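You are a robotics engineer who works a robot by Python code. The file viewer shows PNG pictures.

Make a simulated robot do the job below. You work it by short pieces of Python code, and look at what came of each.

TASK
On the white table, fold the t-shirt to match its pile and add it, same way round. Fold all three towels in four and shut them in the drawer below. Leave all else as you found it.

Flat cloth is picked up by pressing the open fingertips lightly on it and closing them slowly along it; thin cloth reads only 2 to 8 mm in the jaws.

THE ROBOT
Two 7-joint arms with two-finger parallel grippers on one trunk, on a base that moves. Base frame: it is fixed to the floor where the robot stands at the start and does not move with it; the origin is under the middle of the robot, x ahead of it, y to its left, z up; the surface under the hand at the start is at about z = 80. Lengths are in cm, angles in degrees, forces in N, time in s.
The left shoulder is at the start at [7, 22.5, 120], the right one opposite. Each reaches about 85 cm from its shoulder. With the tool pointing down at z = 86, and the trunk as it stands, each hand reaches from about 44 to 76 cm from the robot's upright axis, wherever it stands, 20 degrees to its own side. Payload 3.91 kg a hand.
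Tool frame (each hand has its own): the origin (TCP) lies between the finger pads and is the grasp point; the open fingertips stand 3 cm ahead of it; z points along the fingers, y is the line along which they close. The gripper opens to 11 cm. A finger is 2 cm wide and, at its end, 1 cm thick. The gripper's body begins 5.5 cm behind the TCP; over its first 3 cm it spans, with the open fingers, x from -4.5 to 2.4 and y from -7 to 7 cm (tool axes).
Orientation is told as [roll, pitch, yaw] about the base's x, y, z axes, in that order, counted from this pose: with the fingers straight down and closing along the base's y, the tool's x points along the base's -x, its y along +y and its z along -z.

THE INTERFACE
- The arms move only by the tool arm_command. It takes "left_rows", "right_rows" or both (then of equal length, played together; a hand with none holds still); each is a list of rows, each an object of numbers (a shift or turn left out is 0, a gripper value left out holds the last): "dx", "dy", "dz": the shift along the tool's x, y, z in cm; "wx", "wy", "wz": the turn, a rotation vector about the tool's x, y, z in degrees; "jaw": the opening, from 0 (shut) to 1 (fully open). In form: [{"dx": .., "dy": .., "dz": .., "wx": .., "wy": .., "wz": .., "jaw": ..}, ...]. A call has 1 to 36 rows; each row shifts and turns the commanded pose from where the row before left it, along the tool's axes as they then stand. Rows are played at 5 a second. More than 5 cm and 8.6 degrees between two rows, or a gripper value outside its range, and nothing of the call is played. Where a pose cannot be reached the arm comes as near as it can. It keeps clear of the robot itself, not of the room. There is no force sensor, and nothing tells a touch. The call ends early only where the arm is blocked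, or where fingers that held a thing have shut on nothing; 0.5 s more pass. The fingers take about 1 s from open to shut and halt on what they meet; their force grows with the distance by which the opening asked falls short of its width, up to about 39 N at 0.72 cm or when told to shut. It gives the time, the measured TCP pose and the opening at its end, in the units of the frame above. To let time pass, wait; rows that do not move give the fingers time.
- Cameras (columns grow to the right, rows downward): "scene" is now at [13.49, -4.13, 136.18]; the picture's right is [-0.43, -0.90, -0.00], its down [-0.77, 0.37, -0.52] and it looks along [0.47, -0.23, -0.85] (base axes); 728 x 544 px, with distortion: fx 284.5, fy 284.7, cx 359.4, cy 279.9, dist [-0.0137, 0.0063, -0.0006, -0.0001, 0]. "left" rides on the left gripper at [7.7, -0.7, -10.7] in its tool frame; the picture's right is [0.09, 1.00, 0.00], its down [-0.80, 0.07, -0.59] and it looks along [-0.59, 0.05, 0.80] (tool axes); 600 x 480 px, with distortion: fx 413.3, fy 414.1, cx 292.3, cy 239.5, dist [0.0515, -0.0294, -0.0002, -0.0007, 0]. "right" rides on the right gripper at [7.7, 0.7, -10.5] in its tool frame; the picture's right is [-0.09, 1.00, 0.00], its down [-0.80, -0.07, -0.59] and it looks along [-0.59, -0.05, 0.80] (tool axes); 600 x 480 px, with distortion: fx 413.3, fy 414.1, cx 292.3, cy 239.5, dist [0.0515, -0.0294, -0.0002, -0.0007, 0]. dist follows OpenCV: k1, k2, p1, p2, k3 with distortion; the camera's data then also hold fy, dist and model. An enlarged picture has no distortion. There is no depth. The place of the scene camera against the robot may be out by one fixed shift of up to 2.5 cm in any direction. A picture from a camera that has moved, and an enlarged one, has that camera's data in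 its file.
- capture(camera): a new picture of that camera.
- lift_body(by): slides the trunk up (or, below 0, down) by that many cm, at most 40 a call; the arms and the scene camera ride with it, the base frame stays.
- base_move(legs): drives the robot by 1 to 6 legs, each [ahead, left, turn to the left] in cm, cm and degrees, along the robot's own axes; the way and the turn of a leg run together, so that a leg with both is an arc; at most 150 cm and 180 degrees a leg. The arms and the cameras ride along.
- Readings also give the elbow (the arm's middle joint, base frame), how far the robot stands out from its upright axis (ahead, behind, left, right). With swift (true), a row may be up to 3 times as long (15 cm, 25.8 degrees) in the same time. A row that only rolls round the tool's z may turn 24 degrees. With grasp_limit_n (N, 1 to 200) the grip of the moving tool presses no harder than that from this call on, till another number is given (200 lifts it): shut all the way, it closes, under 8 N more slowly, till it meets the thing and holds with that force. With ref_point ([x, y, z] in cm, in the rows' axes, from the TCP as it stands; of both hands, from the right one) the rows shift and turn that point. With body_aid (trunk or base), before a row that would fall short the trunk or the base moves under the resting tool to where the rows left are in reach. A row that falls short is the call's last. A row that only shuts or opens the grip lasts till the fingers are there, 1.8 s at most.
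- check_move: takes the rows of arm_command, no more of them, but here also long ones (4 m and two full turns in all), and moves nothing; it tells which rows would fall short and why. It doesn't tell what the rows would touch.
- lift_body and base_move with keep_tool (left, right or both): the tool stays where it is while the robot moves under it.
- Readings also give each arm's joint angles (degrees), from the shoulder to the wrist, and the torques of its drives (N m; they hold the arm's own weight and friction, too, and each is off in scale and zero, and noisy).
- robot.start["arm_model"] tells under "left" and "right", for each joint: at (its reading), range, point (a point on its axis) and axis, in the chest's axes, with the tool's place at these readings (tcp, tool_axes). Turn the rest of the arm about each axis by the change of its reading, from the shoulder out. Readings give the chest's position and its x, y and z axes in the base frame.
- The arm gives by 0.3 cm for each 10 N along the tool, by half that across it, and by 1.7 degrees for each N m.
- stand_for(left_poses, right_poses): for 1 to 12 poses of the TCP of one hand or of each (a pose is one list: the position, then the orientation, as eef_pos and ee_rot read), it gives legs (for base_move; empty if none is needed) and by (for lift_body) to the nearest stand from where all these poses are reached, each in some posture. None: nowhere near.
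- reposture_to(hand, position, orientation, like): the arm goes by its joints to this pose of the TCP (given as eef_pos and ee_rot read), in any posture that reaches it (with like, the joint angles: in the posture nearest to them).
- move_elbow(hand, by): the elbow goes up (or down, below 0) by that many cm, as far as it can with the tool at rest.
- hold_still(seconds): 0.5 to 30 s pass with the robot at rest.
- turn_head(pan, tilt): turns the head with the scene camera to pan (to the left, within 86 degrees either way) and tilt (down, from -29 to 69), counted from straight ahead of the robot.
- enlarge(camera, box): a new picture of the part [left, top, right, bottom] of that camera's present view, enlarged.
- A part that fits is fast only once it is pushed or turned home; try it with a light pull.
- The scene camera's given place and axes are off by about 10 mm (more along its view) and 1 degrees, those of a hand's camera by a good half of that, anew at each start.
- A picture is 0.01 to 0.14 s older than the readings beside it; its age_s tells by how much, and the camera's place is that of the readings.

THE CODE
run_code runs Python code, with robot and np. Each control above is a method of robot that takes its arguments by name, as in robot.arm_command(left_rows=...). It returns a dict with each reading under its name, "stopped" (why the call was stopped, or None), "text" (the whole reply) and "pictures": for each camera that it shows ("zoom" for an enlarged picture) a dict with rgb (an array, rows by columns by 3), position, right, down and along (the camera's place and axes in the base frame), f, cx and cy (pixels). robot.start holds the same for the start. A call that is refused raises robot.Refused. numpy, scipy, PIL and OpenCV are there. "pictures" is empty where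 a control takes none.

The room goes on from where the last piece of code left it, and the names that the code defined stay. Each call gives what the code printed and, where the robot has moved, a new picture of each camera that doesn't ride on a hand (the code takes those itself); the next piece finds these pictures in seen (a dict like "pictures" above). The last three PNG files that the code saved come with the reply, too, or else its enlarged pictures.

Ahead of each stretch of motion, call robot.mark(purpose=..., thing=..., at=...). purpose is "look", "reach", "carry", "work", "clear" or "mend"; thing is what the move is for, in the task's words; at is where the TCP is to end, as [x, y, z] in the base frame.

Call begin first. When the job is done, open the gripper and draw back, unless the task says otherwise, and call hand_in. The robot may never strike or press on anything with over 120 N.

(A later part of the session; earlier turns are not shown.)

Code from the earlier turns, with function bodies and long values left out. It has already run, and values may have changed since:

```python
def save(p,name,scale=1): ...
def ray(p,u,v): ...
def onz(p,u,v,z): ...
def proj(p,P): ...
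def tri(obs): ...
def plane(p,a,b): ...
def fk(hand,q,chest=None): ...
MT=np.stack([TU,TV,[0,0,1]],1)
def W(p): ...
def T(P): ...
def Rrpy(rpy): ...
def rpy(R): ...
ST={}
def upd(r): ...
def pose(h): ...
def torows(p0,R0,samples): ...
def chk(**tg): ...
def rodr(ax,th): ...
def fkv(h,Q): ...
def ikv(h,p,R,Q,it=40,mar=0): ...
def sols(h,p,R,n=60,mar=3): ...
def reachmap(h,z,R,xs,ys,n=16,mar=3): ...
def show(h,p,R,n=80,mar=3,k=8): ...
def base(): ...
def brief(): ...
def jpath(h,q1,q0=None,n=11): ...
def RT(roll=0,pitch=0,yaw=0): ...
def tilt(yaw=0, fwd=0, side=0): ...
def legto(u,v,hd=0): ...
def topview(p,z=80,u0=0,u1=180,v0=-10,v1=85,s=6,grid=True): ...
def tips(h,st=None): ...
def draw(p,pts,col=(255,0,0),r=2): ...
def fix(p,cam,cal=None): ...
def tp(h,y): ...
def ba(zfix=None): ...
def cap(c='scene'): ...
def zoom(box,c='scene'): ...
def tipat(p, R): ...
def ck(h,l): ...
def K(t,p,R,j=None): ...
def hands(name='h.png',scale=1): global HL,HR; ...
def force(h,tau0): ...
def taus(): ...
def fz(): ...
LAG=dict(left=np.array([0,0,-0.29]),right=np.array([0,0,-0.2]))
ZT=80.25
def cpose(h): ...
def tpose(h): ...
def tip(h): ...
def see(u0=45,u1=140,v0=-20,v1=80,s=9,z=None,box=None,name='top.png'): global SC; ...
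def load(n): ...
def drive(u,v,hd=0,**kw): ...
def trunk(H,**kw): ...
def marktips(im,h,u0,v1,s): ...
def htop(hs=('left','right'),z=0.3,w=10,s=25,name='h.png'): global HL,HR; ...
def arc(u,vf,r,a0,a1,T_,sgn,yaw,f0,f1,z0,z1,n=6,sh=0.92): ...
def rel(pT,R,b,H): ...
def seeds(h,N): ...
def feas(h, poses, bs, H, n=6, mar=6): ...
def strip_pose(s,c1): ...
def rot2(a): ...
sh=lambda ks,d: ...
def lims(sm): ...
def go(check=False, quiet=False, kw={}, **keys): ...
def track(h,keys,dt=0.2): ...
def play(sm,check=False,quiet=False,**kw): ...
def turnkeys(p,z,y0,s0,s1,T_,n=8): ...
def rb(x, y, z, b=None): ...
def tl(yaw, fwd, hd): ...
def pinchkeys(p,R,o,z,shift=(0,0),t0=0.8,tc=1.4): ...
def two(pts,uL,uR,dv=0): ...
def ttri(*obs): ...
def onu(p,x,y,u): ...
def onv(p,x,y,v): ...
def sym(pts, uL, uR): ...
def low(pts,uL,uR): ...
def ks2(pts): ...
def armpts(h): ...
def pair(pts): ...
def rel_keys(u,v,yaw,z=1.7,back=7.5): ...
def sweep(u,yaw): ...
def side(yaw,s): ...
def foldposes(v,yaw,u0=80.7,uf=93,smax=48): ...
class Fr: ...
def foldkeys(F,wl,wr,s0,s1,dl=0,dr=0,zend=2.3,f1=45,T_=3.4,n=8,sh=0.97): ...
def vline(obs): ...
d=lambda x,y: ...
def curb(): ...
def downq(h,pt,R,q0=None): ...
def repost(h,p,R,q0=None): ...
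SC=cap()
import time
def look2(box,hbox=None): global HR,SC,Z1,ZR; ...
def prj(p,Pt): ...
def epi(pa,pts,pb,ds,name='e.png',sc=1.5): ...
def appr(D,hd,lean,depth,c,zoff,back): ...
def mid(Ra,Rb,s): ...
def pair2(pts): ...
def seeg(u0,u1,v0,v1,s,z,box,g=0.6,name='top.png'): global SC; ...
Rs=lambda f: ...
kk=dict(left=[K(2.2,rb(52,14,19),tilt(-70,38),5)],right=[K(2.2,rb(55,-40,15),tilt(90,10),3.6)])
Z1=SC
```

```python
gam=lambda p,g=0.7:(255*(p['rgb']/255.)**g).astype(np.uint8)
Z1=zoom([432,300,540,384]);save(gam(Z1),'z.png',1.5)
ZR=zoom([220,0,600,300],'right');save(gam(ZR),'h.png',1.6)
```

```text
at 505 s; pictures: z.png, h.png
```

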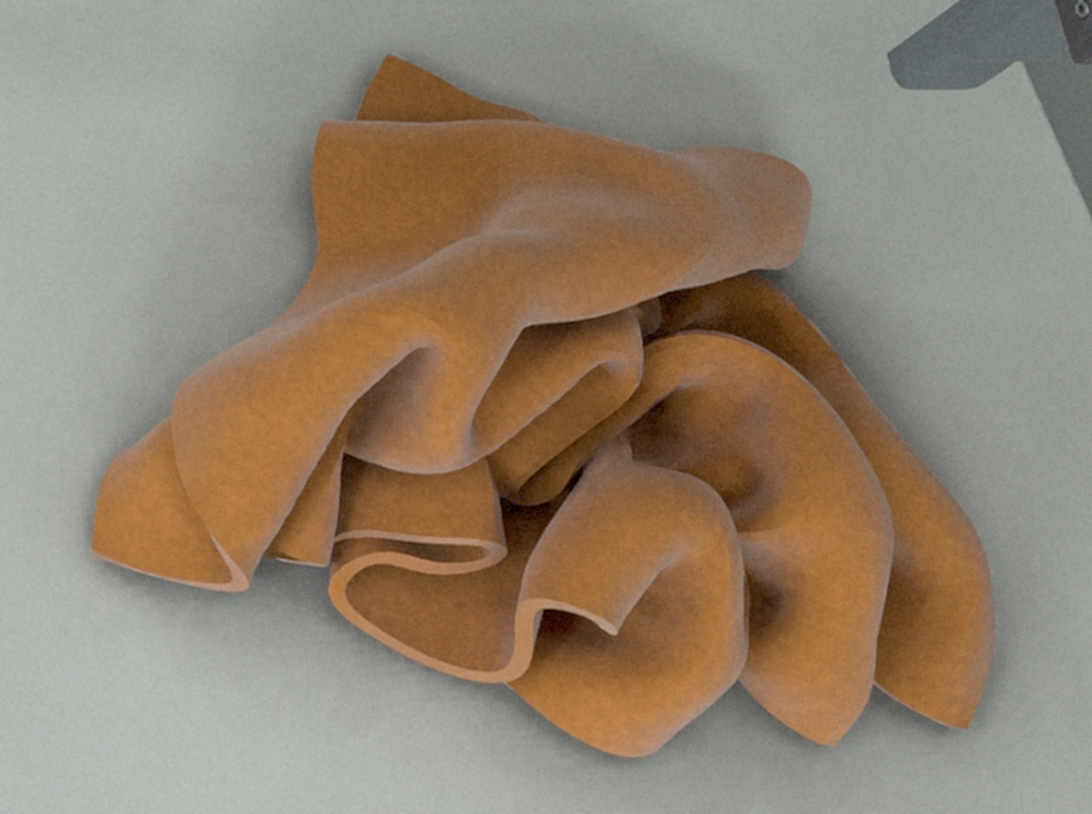

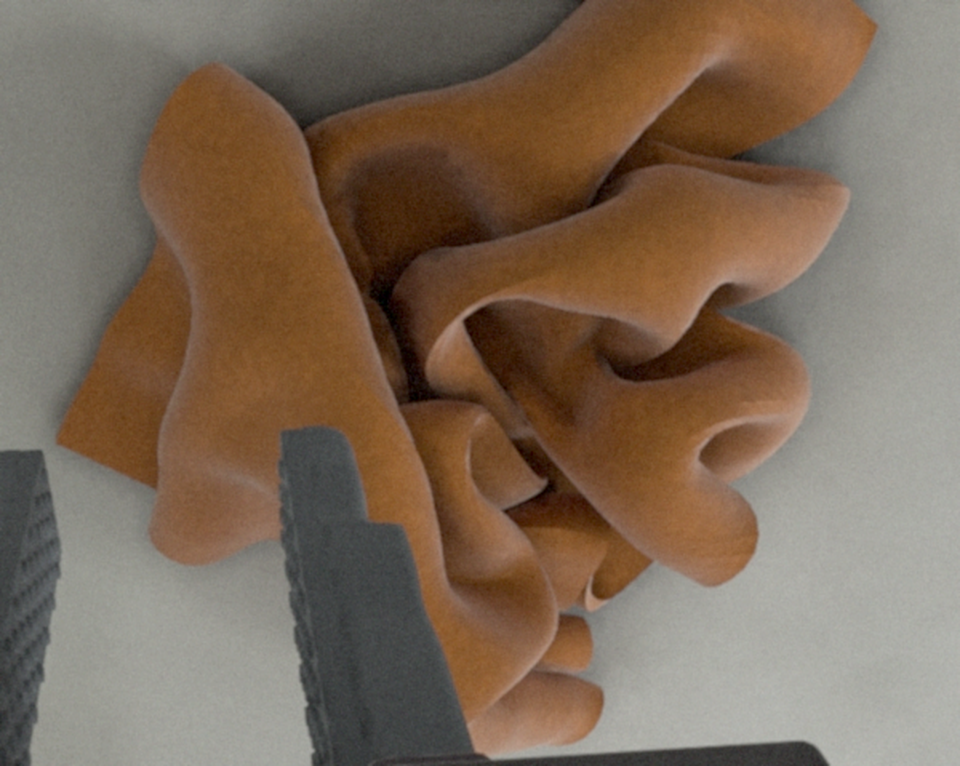

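```python
cr=lambda x,y:(x/1.6,y/1.6);cz=lambda x,y:(x/1.5,y/1.5)
print(ttri((Z1,)+cz(388,54),(ZR,)+cr(58,441)))
for px in [(58,441),(158,240),(110,328),(158,487)]: print(px,T(onz(ZR,*cr(*px),ZT+0.3)).round(1))
print('roll left end',ttri((Z1,)+cz(320,124),(ZR,)+cr(155,535)))
for px in [(160,440),(188,350),(185,280),(142,190)]: print(px,[T(onz(ZR,*cr(*px),ZT+z)).round(1) for z in (2,3,4)])
for f in (0,4,8):
    R=tl(147,f,-33);print(f,(MT.T@R).round(2).T, go(check=True,right=[K(2,[158,51,4],R,3.4),K(2.6,[157.3,49.5,-0.2],R,3.4)])[:300])
```

```text
(array([155.2,  51.4,   0.9]), [array([-0.4, -1.7]), array([ 1.5, -0.7])])
(58, 441) [154.8  51.7  80.6]
(158, 240) [161.2  47.9  80.6]
(110, 328) [158.6  49.5  80.6]
(158, 487) [153.2  48.6  80.6]
roll left end (array([152.2,  48.4,   1.5]), [array([-0.4, -1.4]), array([ 1.2, -0.5])])
(160, 440) [array([155.9,  47.9,  82.2]), array([156.4,  47.7,  83.2]), array([157. ,  47.4,  84.2])]
(188, 350) [array([158.7,  46.9,  82.2]), array([159.1,  46.7,  83.2]), array([159.6,  46.5,  84.2])]
(185, 280) [array([160.7,  46.8,  82.2]), array([161. ,  46.6,  83.2]), array([161.4,  46.4,  84.2])]
(142, 190) [array([163. ,  47.8,  82.2]), array([163.3,  47.5,  83.2]), array([163.5,  47.3,  84.2])]
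0 [[ 0.54  0.84  0.  ]
 [ 0.84 -0.54  0.  ]
 [ 0.    0.   -1.  ]] n 13: right hand would fall short: row 13 (row 13: joint 3 at its end (1 is at the shoulder); short by 0.9 cm and 0.0 degrees; another posture of the arm reaches the last pose; with body_aid the robot looks for a place from which the rows are in reach)
4 [[ 0.54  0.84  0.07]
 [ 0.84 -0.54 -0.  ]
 [ 0.04  0.06 -1.  ]] n 13: every row is in reach
8 [[ 0.54  0.83  0.14]
 [ 0.84 -0.54 -0.  ]
 [ 0.08  0.12 -0.99]] n 13: every row is in reach
at 505 s; pictures: scene
```

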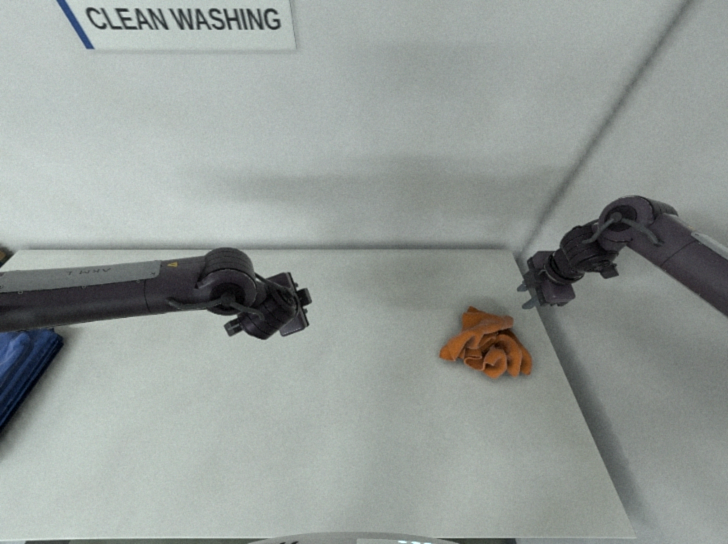

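```python
R=tl(149,5,-31);c=np.array([156.85,49.6])
robot.mark(purpose='reach',thing='corner of the orange towel',at=[float(x) for x in W(np.r_[c,ZT+3])])
go(right=[K(1.6,[158,50.6,7],R,3.4),K(2.4,np.r_[c+[0.3,0.5],2.6],R,3.4)])
print(armpts('right'),ST['stands out'])
htop(('right',),z=0.3,w=8,s=40,name='h.png');save(gam(HR),'z.png',1.3)
```

```text
t 508.6 base uv [121.35 -10.53] hd 0.1 chest z 137.9 stopped None
  left T [107.93  39.59 101.61] rpyT [ 36.5 -12.2 -73.9] open 5.03 q [  74   46 -101  114  -49  -52   71]
  right T [156.98  50.2   85.68] rpyT [  0.    4.9 149.2] open 3.52 q [ 62  20 -80  14 -60  -8 -68]
[[152.  22. 125.]
 [157.  48. 112.]
 [156.  49. 105.]
 [156.  49.  99.]] [69.0, 26.0, 50.0, 42.0]
at 509 s; pictures: scene, h.png, z.png
```

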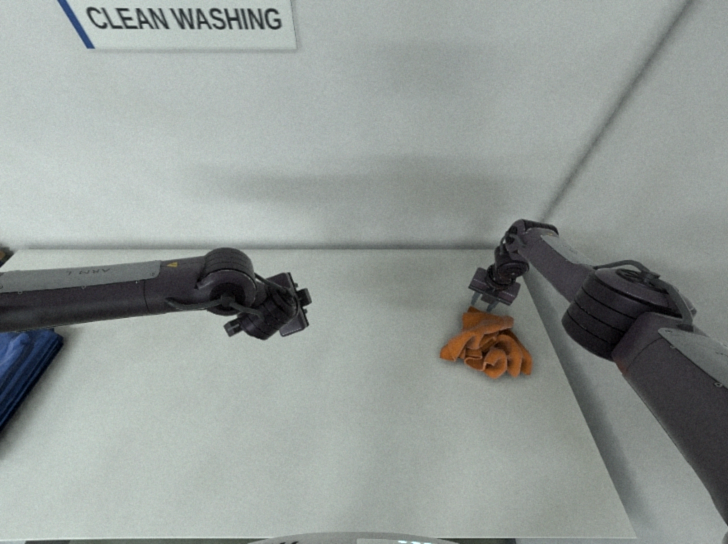

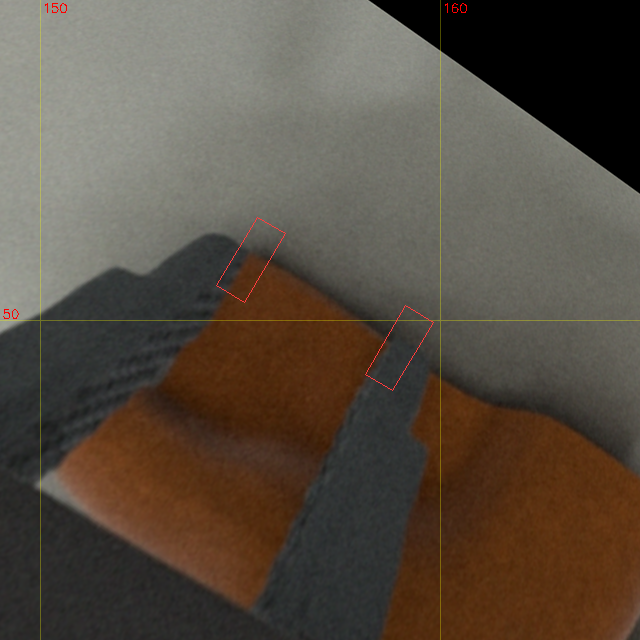

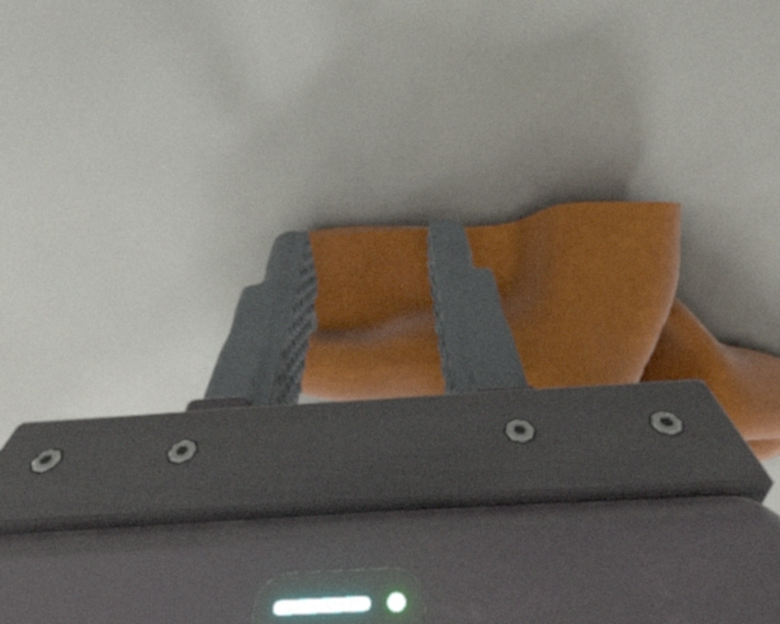

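```python
c2=c+[0.2,-0.15];t0=taus()
go(right=[K(0.8,np.r_[c2,-0.12],R,3.4)],quiet=True);fz()
q=c2+[1.2,-0.72]
go(right=[K(0.2,np.r_[c2,-0.12],R,3.4),K(1.6,np.r_[q,-0.12],R,0),K(2.0,np.r_[q,-0.12],R,0)]);fz()
HR=cap('right');save(gam(HR),'z.png',1.3)
```

```text
[(18.35, array([-1.1, -1.3,  1.3]), 5.03), (0.22, array([ 0.8, -0.5,  5.7]), 3.15)]
t 512.8 base uv [121.35 -10.53] hd 0.1 chest z 137.91 stopped None
  left T [107.87  39.56 101.62] rpyT [ 36.5 -12.3 -73.9] open 5.03 q [  74   46 -101  114  -49  -52   71]
  right T [157.94  48.53  83.5 ] rpyT [ -0.5   4.7 149.3] open 0.38 q [ 62  22 -97  20 -55   4 -57]
[(18.37, array([-0.7, -0.6,  0.5]), 5.03), (0.25, array([-2.2, -2.3,  7.8]), 0.38)]
at 513 s; pictures: scene, z.png
```

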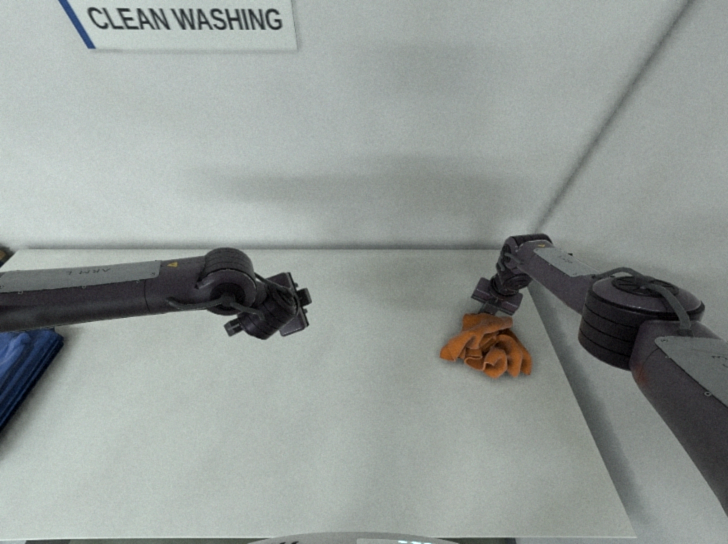

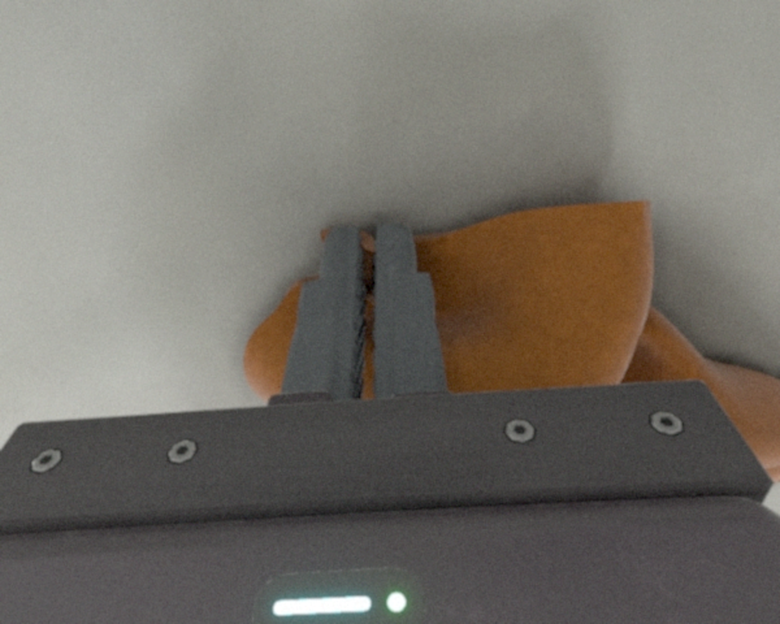

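```python
robot.mark(purpose='carry',thing='orange towel',at=[float(x) for x in W(np.array([130,42,ZT+58]))])
kk=dict(right=[K(1.0,[157,48.5,7],tl(149,10,-15),0),K(2.6,[149,46,29],tilt(165,35),0),K(4.8,[131,43,58],tilt(195,66),0)],
        left=[(1.0,None,None,None),K(4.8,[108,38,21],tl(-75,66,-75),5.5)])
tx=go(check=True,**kk);print(tx[:500])
if 'short' not in tx:
    go(**kk);print(armpts('right'),armpts('left'),ST['stands out']);hands('h.png');save(gam(zoom([260,130,480,380])),'z.png')
```

```text
n 24: every row is in reach
t 518.8 base uv [121.35 -10.53] hd 0.1 chest z 137.87 stopped None
  left T [105.44  37.36 102.49] rpyT [  0.1 -66.  -75.1] open 5.33 q [  64   66 -102   98   -8   33   51]
  right T [130.84  39.86 139.5 ] rpyT [  30.7   61.8 -146.5] open 0.38 q [ 148   30 -112  130  -74  -22   -7]
[[157.  11. 161.]
 [130.  17. 153.]
 [130.  22. 147.]
 [131.  27. 145.]] [[ 72.   8. 131.]
 [ 85.  28. 115.]
 [ 89.  33. 110.]
 [ 93.  34. 108.]] [54.0, 26.0, 56.0, 43.0]
at 519 s; pictures: scene, h.png, z.png
```

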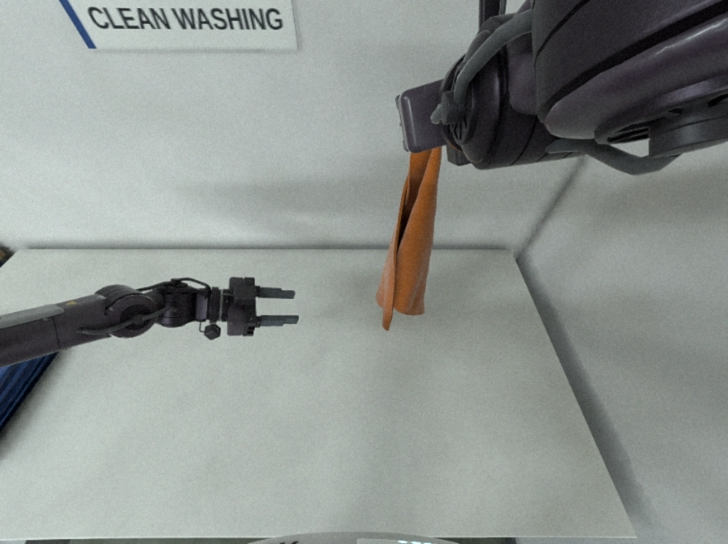

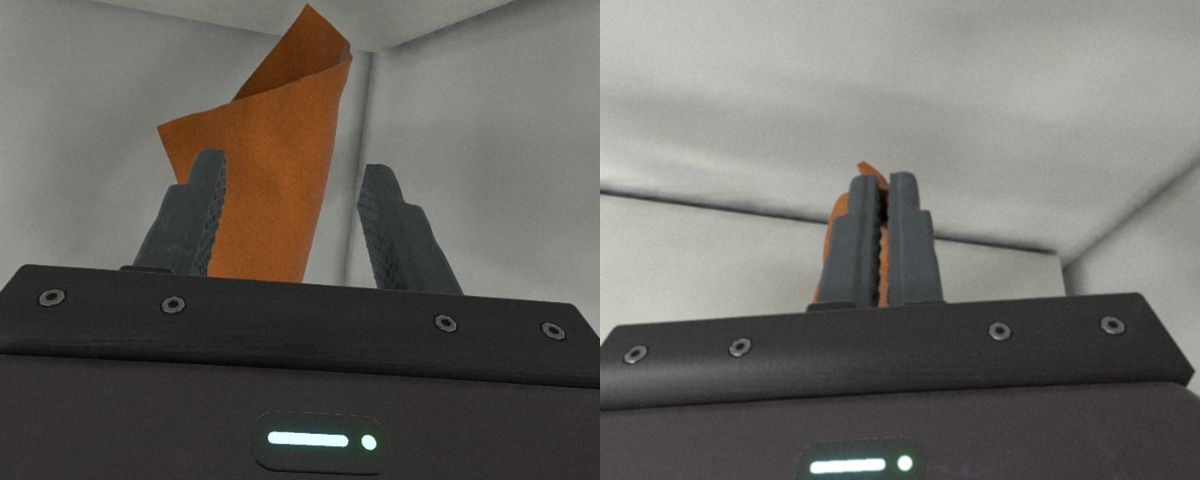

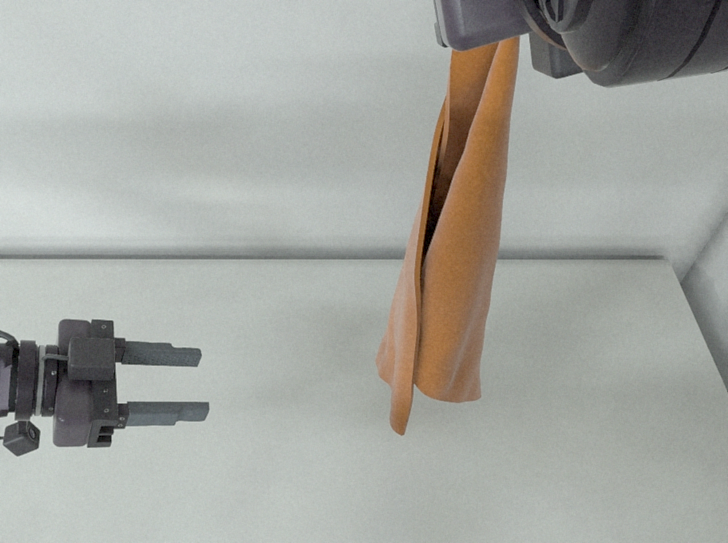

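```python
drive(92,-33.5,0);time.sleep(2)
hands('h.png');Z1=zoom([340,120,480,340]);save(gam(Z1,0.8),'z.png',1.6)
```

```text
t 523.5 base uv [ 92.63 -33.83] hd -0.2 chest z 137.86 stopped None
  left T [ 76.61  14.61 102.49] rpyT [  0.  -65.9 -75.2] open 5.33 q [  64   66 -102   98   -8   33   51]
  right T [102.16  17.13 139.41] rpyT [  30.2   61.8 -146.7] open 0.38 q [ 148   30 -112  130  -74  -22   -8]
at 526 s; pictures: scene, h.png, z.png
```

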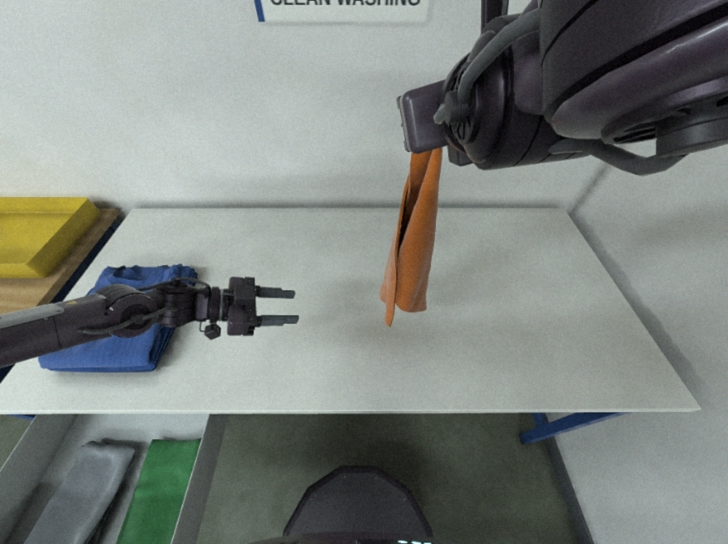

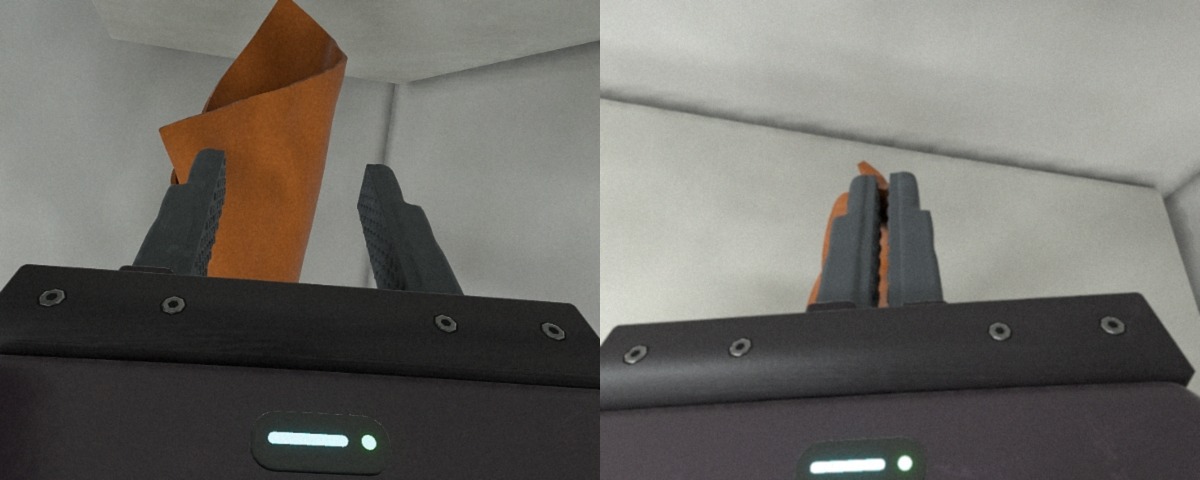

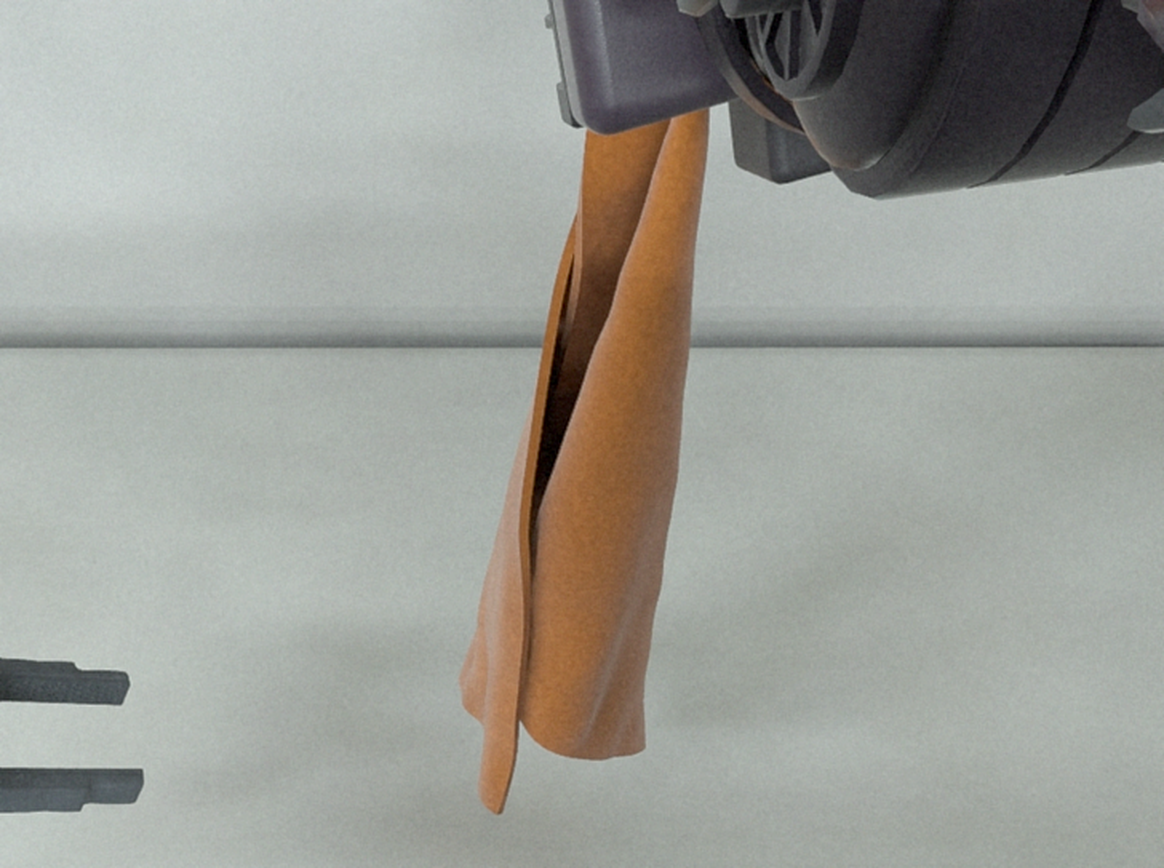

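```python
Z1=zoom([350,240,450,340]);HL=cap('left');save(gam(HL),'h.png',1.3)
epi(HL,[(159,128),(200,114),(250,97),(345,62),(178,180)],Z1,list(range(28,48,1)))
```

```text
red [(28, array([91.3, 10. , 19.3])), (31, array([94.3,  9.9, 19.3])), (34, array([97.3,  9.9, 19.2])), (37, array([100.3,   9.9,  19.2])), (40, array([103.3,   9.9,  19.1])), (43, array([106.3,   9.9,  19.1])), (46, array([109.3,   9.8,  19. ]))]
blue [(28, array([91.2, 12.4, 18.3])), (31, array([94.2, 12.6, 18.1])), (34, array([97.2, 12.9, 17.9])), (37, array([100.2,  13.1,  17.7])), (40, array([103.1,  13.4,  17.6])), (43, array([106.1,  13.6,  17.4])), (46, array([109.1,  13.8,  17.2]))]
green [(28, array([90.7, 15.4, 16.9])), (31, array([93.6, 16. , 16.6])), (34, array([96.5, 16.5, 16.3])), (37, array([99.5, 17.1, 16. ])), (40, array([102.4,  17.7,  15.7])), (43, array([105.3,  18.2,  15.4])), (46, array([108.3,  18.8,  15. ]))]
orange [(28, array([88.7, 20.8, 14.5])), (31, array([91.4, 21.9, 13.9])), (34, array([94.1, 23.1, 13.3])), (37, array([96.8, 24.2, 12.7])), (40, array([99.5, 25.3, 12.2])), (43, array([102.2,  26.5,  11.6])), (46, array([104.9,  27.6,  11. ]))]
magenta [(28, array([91.2, 11.1, 22.5])), (31, array([94.2, 11.2, 22.7])), (34, array([97.2, 11.3, 23. ])), (37, array([100.2,  11.5,  23.3])), (40, array([103.1,  11.6,  23.6])), (43, array([106.1,  11.7,  23.8])), (46, array([109.1,  11.8,  24.1]))]
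at 528 s; pictures: h.png, e.png
```

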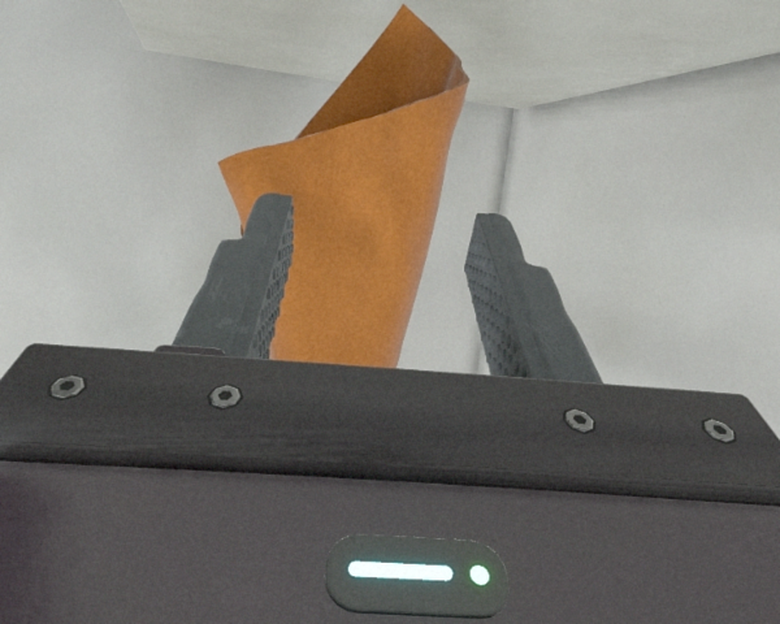

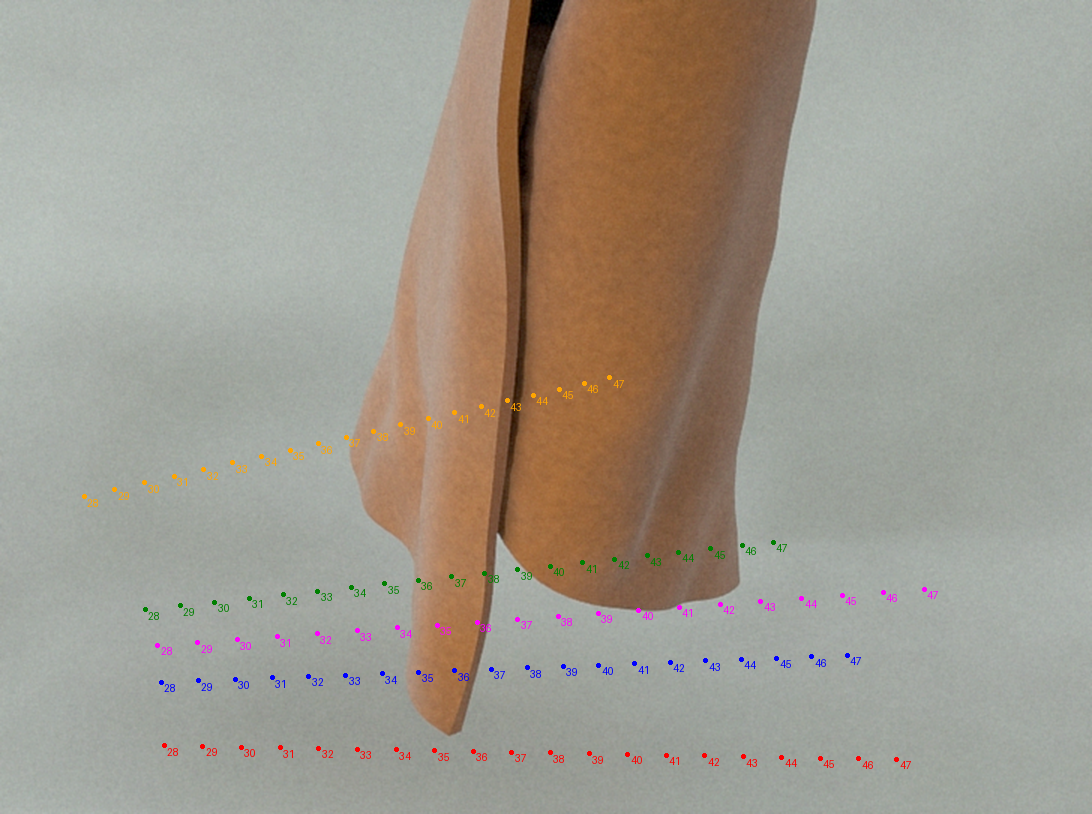

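```python
g=np.array([98.3,13.8,19.0])
for hd,ln in [(-10,68),(-20,68),(-28,65)]:
    R=tl(hd,ln,hd);ax=MT.T@R[:,2];p0=g-8*ax
    print(hd,p0.round(1),go(check=True,left=[K(1.4,[88,8,22],tl(-45,66,-45),5),K(2.6,p0,R,5),K(3.6,g,R,5)])[:260])
```

```text
-10 [97.   6.5 22. ] n 18: every row is in reach
-20 [95.8  6.8 22. ] n 18: every row is in reach
-28 [94.9  7.4 22.4] n 18: every row is in reach
at 531 s; pictures: scene
```

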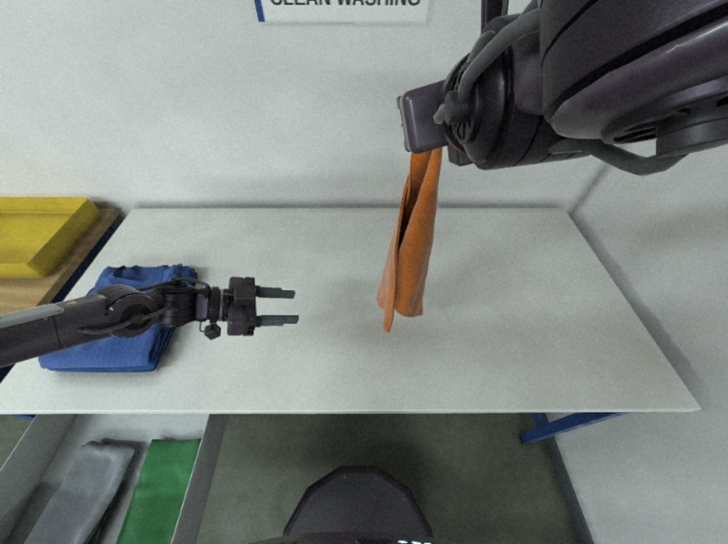

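```python
R=tl(-12,68,-12);ax=MT.T@R[:,2];p0=g-9.5*ax
robot.mark(purpose='reach',thing='second corner of the orange towel',at=[float(x) for x in W(g+[0,0,ZT])])
go(left=[K(1.4,[88,6.5,22],tl(-43,66,-43),5),K(2.6,p0,R,5)]);time.sleep(2)
def look3(box,h,hbox=None):
    global Z1,ZR
    Z1=zoom(box);ZR=zoom(hbox,h) if hbox else cap(h)
    a=gam(Z1);b=gam(ZR);hh=max(a.shape[0],b.shape[0])
    pad=lambda x:np.pad(x,((0,hh-x.shape[0]),(0,0),(0,0)))
    save(np.hstack([pad(a),pad(b)]),'z.png')
look3([330,260,470,390],'left',[130,0,480,280])
```

```text
t 533.9 base uv [ 92.6  -33.84] hd -0.2 chest z 137.85 stopped None
  left T [ 95.68   2.29 104.01] rpyT [  0.  -67.9 -12. ] open 5.03 q [ 12  19 -94 114  84 -33  -4]
  right T [102.    16.94 139.48] rpyT [  30.5   61.8 -146.4] open 0.38 q [ 148   30 -112  129  -74  -22   -8]
at 535 s; pictures: scene, z.png
```

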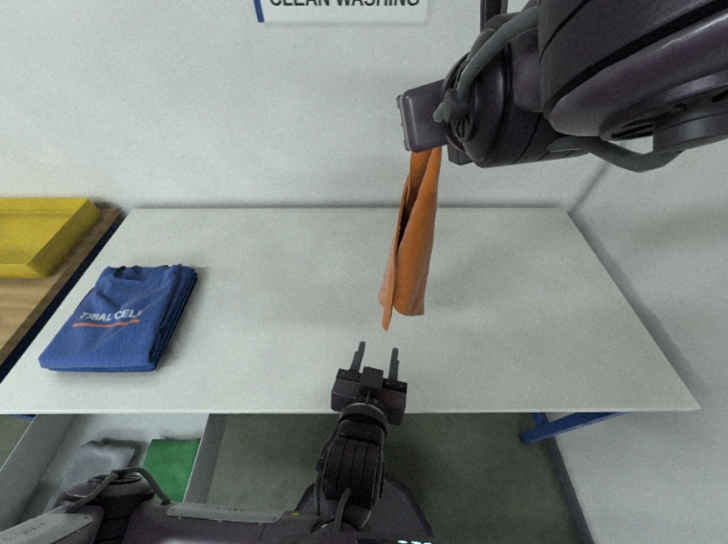

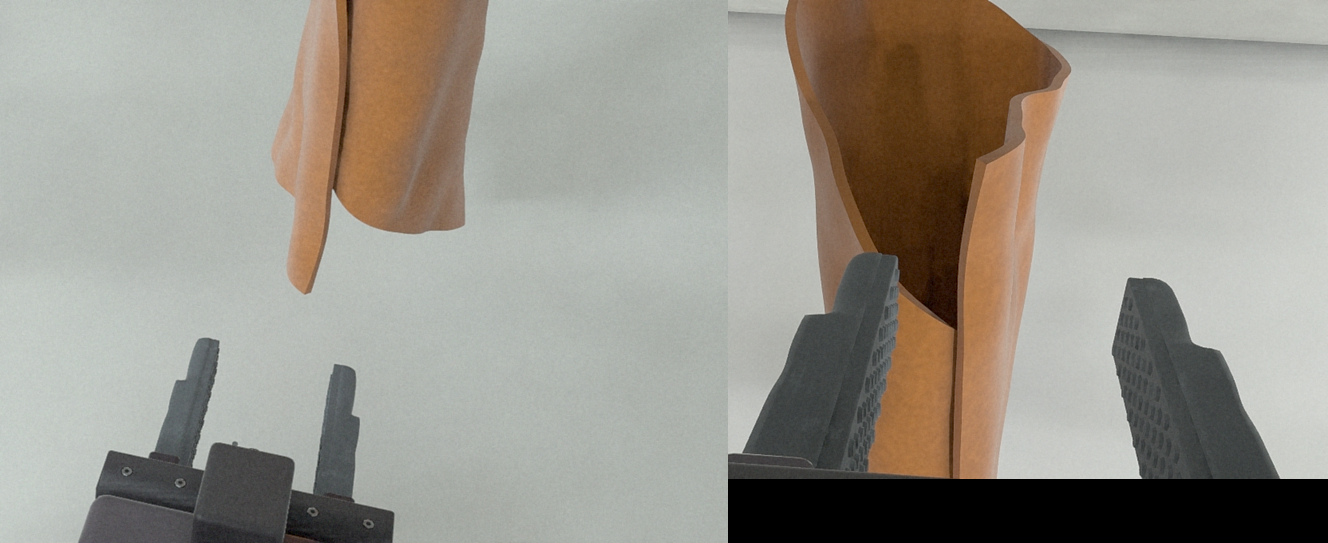

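```python
look3([330,260,470,390],'left',[130,0,480,280])
print(ttri((Z1,308,293),(ZR,253,160)),ttri((Z1,288,268),(ZR,294,136)))
epi(ZR,[(253,160),(294,136),(285,100),(225,327),(170,283)],Z1,list(range(16,34,1)))
```

```text
(array([98.5, 10.4, 19.1]), [array([-1.9, -0.3]), array([-3.5, -0.4])]) (array([97.6, 12.3, 18.1]), [array([-1.5, -0.1]), array([-2.6, -0.2])])
red [(16, array([97.1,  4.5, 19.6])), (19, array([97.7,  7.4, 19.3])), (22, array([98.4, 10.3, 19.1])), (25, array([99. , 13.2, 18.9])), (28, array([99.6, 16.1, 18.6])), (31, array([100.3,  19.1,  18.4]))]
blue [(16, array([96.3,  4.6, 19. ])), (19, array([96.8,  7.5, 18.7])), (22, array([97.2, 10.4, 18.4])), (25, array([97.7, 13.4, 18. ])), (28, array([98.2, 16.3, 17.7])), (31, array([98.7, 19.3, 17.3]))]
green [(16, array([96.5,  4.4, 18.4])), (19, array([97. ,  7.3, 17.9])), (22, array([97.6, 10.3, 17.4])), (25, array([98.1, 13.2, 17. ])), (28, array([98.6, 16.1, 16.5])), (31, array([99.2, 19. , 16. ]))]
orange [(16, array([97.4,  4.3, 23.2])), (19, array([98.1,  7.2, 23.6])), (22, array([98.8, 10. , 24. ])), (25, array([99.5, 12.9, 24.4])), (28, array([100.2,  15.8,  24.9])), (31, array([100.9,  18.7,  25.3]))]
magenta [(16, array([98.6,  4. , 22.3])), (19, array([99.6,  6.9, 22.6])), (22, array([100.5,   9.7,  22.8])), (25, array([101.4,  12.5,  23.1])), (28, array([102.4,  15.4,  23.3])), (31, array([103.3,  18.2,  23.6]))]
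at 535 s; pictures: z.png, e.png
```

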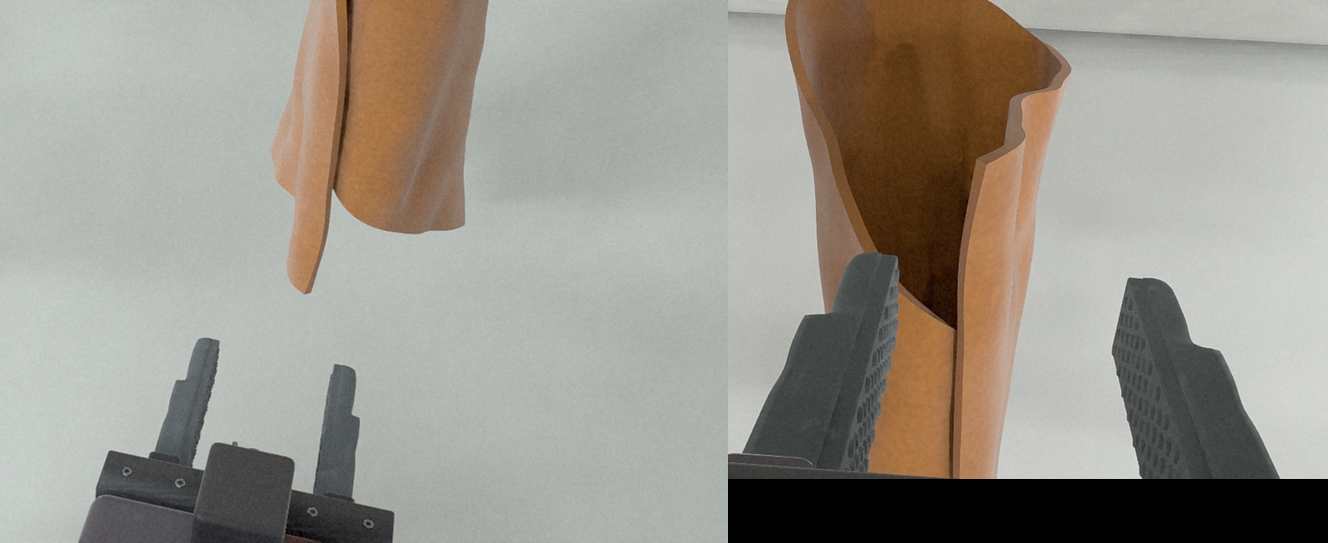

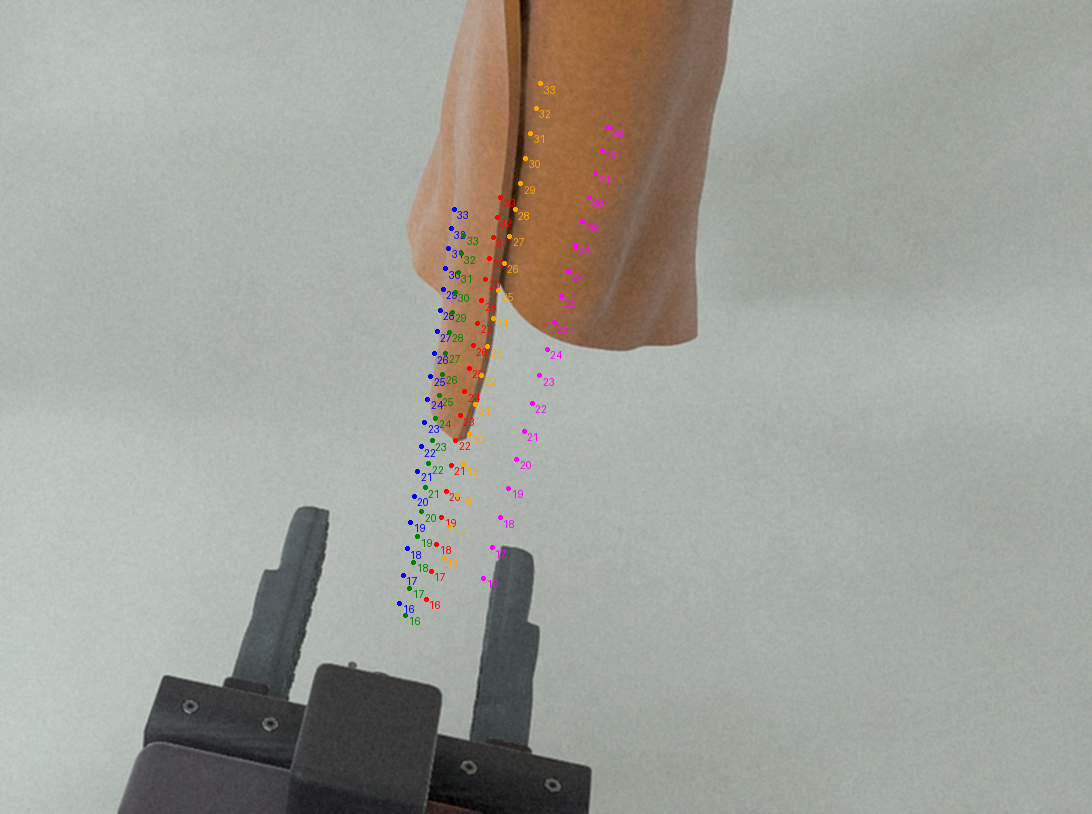

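```python
g=np.array([98.2,13.7,19.0]);R=tl(-10,68,-10)
go(left=[K(1.3,g,R,4.2)],quiet=True)
look3([330,260,470,390],'left',[130,50,480,330])
go(left=[K(1.0,g,R,0),K(1.3,g,R,0)])
HL=cap('left');save(gam(HL),'h.png')
```

```text
t 540.0 base uv [ 92.6  -33.84] hd -0.2 chest z 137.86 stopped None
  left T [ 97.63  10.99 100.41] rpyT [  0.3 -68.  -10.4] open 0.3 q [ 11  13 -78  99  64 -34   8]
  right T [102.05  16.87 139.51] rpyT [  30.5   61.8 -146.4] open 0.38 q [ 148   30 -112  130  -74  -22   -8]
at 540 s; pictures: scene, z.png, h.png
```

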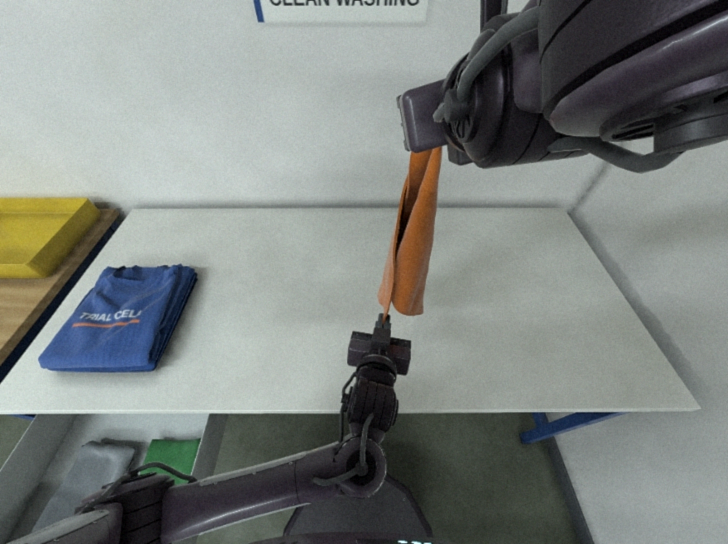

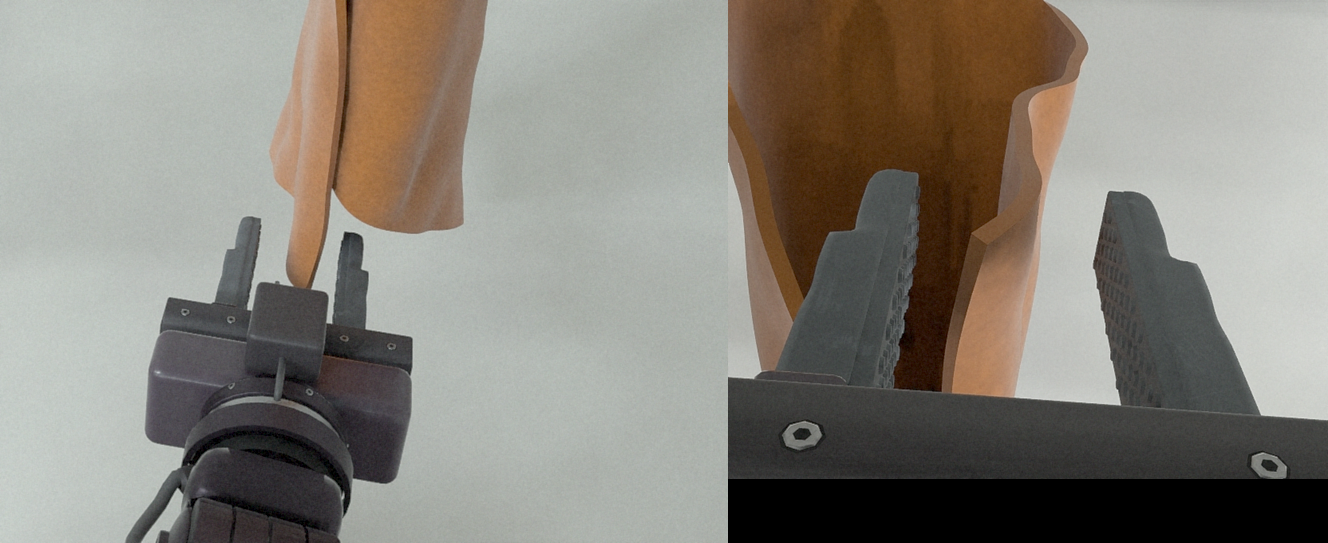

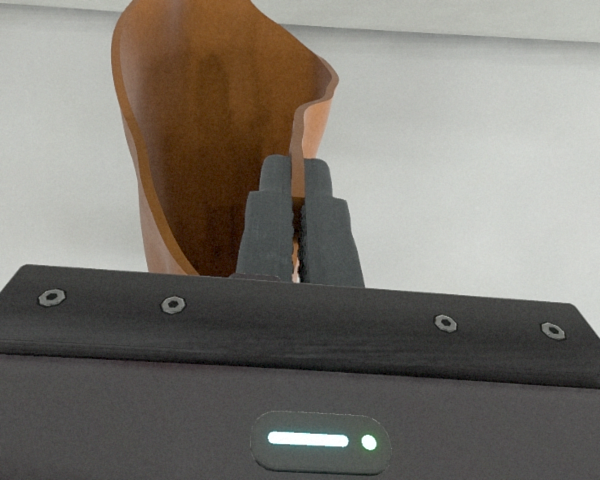

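```python
robot.mark(purpose='work',thing='untwist the orange towel',at=[float(x) for x in W(np.array([84,21,ZT+57]))])
kk=dict(left=[K(1.8,[89,16,36],tilt(-48,65),0),K(3.8,[84,21,57],tilt(-90,62),0)],
        right=[K(1.8,[111,20,46],tilt(185,56),0),K(3.8,[106,21,31],tl(160,52,20),0),K(4.8,[106,21,30],tl(150,52,25),3.5),K(6.2,[111,18,26],tl(105,60,45),5),K(7.6,[106,15,20],tl(62,68,62),5)])
tx=go(check=True,**kk);print(tx[:500])
if 'short' not in tx:
    go(**kk);time.sleep(2);hands('h.png');save(gam(zoom([240,130,460,380])),'z.png')
```

```text
n 40: left hand would fall short: row 6, 7, 8, 9, 10, 11, 12, 13, 14, 15, 16, 17, 18, 19, 20 (row 6: the arm would meet the robot's body; short by 1.6 cm and 3.0 degrees; another posture of the arm reaches the last pose; with body_aid the robot looks for a place from which the rows are in reach)
at 540 s; pictures: scene
```

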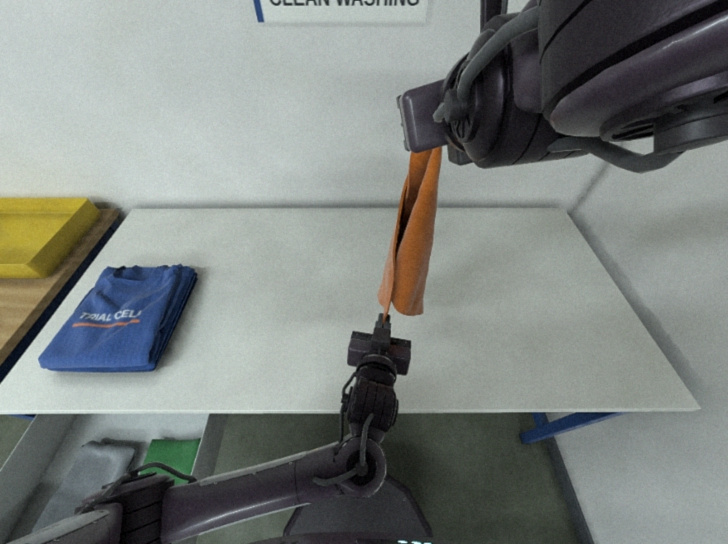

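```python
def seesaw(v1,v2,hd):
    return dict(left=[K(1.8,[89,v1,35],tl(-50,63,hd),0),K(3.8,[84,v2,57],tl(-90+hd,62,hd),0)],
        right=[K(1.8,[111,v1+3,46],tilt(185,56),0),K(3.8,[106,v2,31],tl(160,52,20),0),K(4.8,[106,v2,30],tl(150,52,25),3.5),K(6.2,[111,v2-3,26],tl(105,60,45),5),K(7.6,[106,v2-7,20],tl(62,68,62),5)])
for a in [(22,24,0),(22,24,-15),(24,26,-15),(20,22,-25)]:
    print(a,go(check=True,**seesaw(*a))[:300])
```

```text
(22, 24, 0) n 40: every row is in reach
(22, 24, -15) n 40: every row is in reach
(24, 26, -15) n 40: every row is in reach
(20, 22, -25) n 40: every row is in reach
at 540 s; pictures: scene
```

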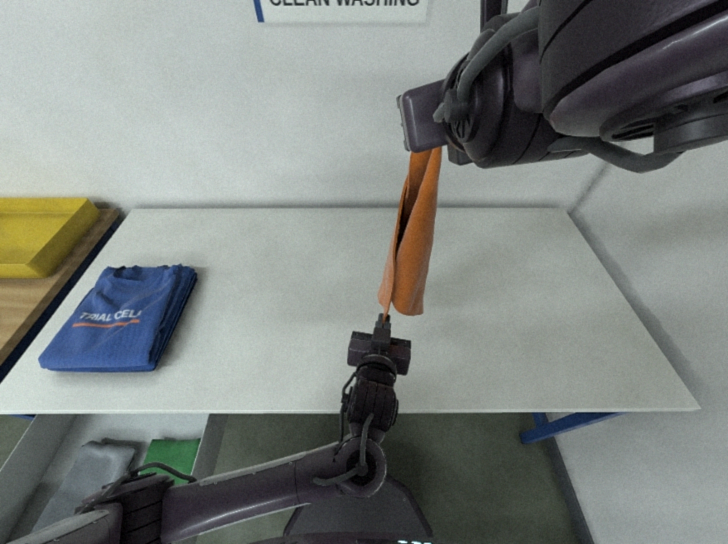

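```python
go(**seesaw(22,24,0));time.sleep(2);hands('h.png');save(gam(zoom([240,130,460,380])),'z.png')
```

```text
t 552.2 base uv [ 92.6  -33.84] hd -0.2 chest z 137.85 stopped None
  left T [ 83.98  21.38 138.55] rpyT [ 61.8  -0.2 -89.6] open 0.3 q [  45   12  -31  124    3 -103  -60]
  right T [108.26  15.75 101.37] rpyT [  0.6 -68.   61.5] open 5.05 q [  69   65 -117  100   12   21   62]
at 555 s; pictures: scene, h.png, z.png
```

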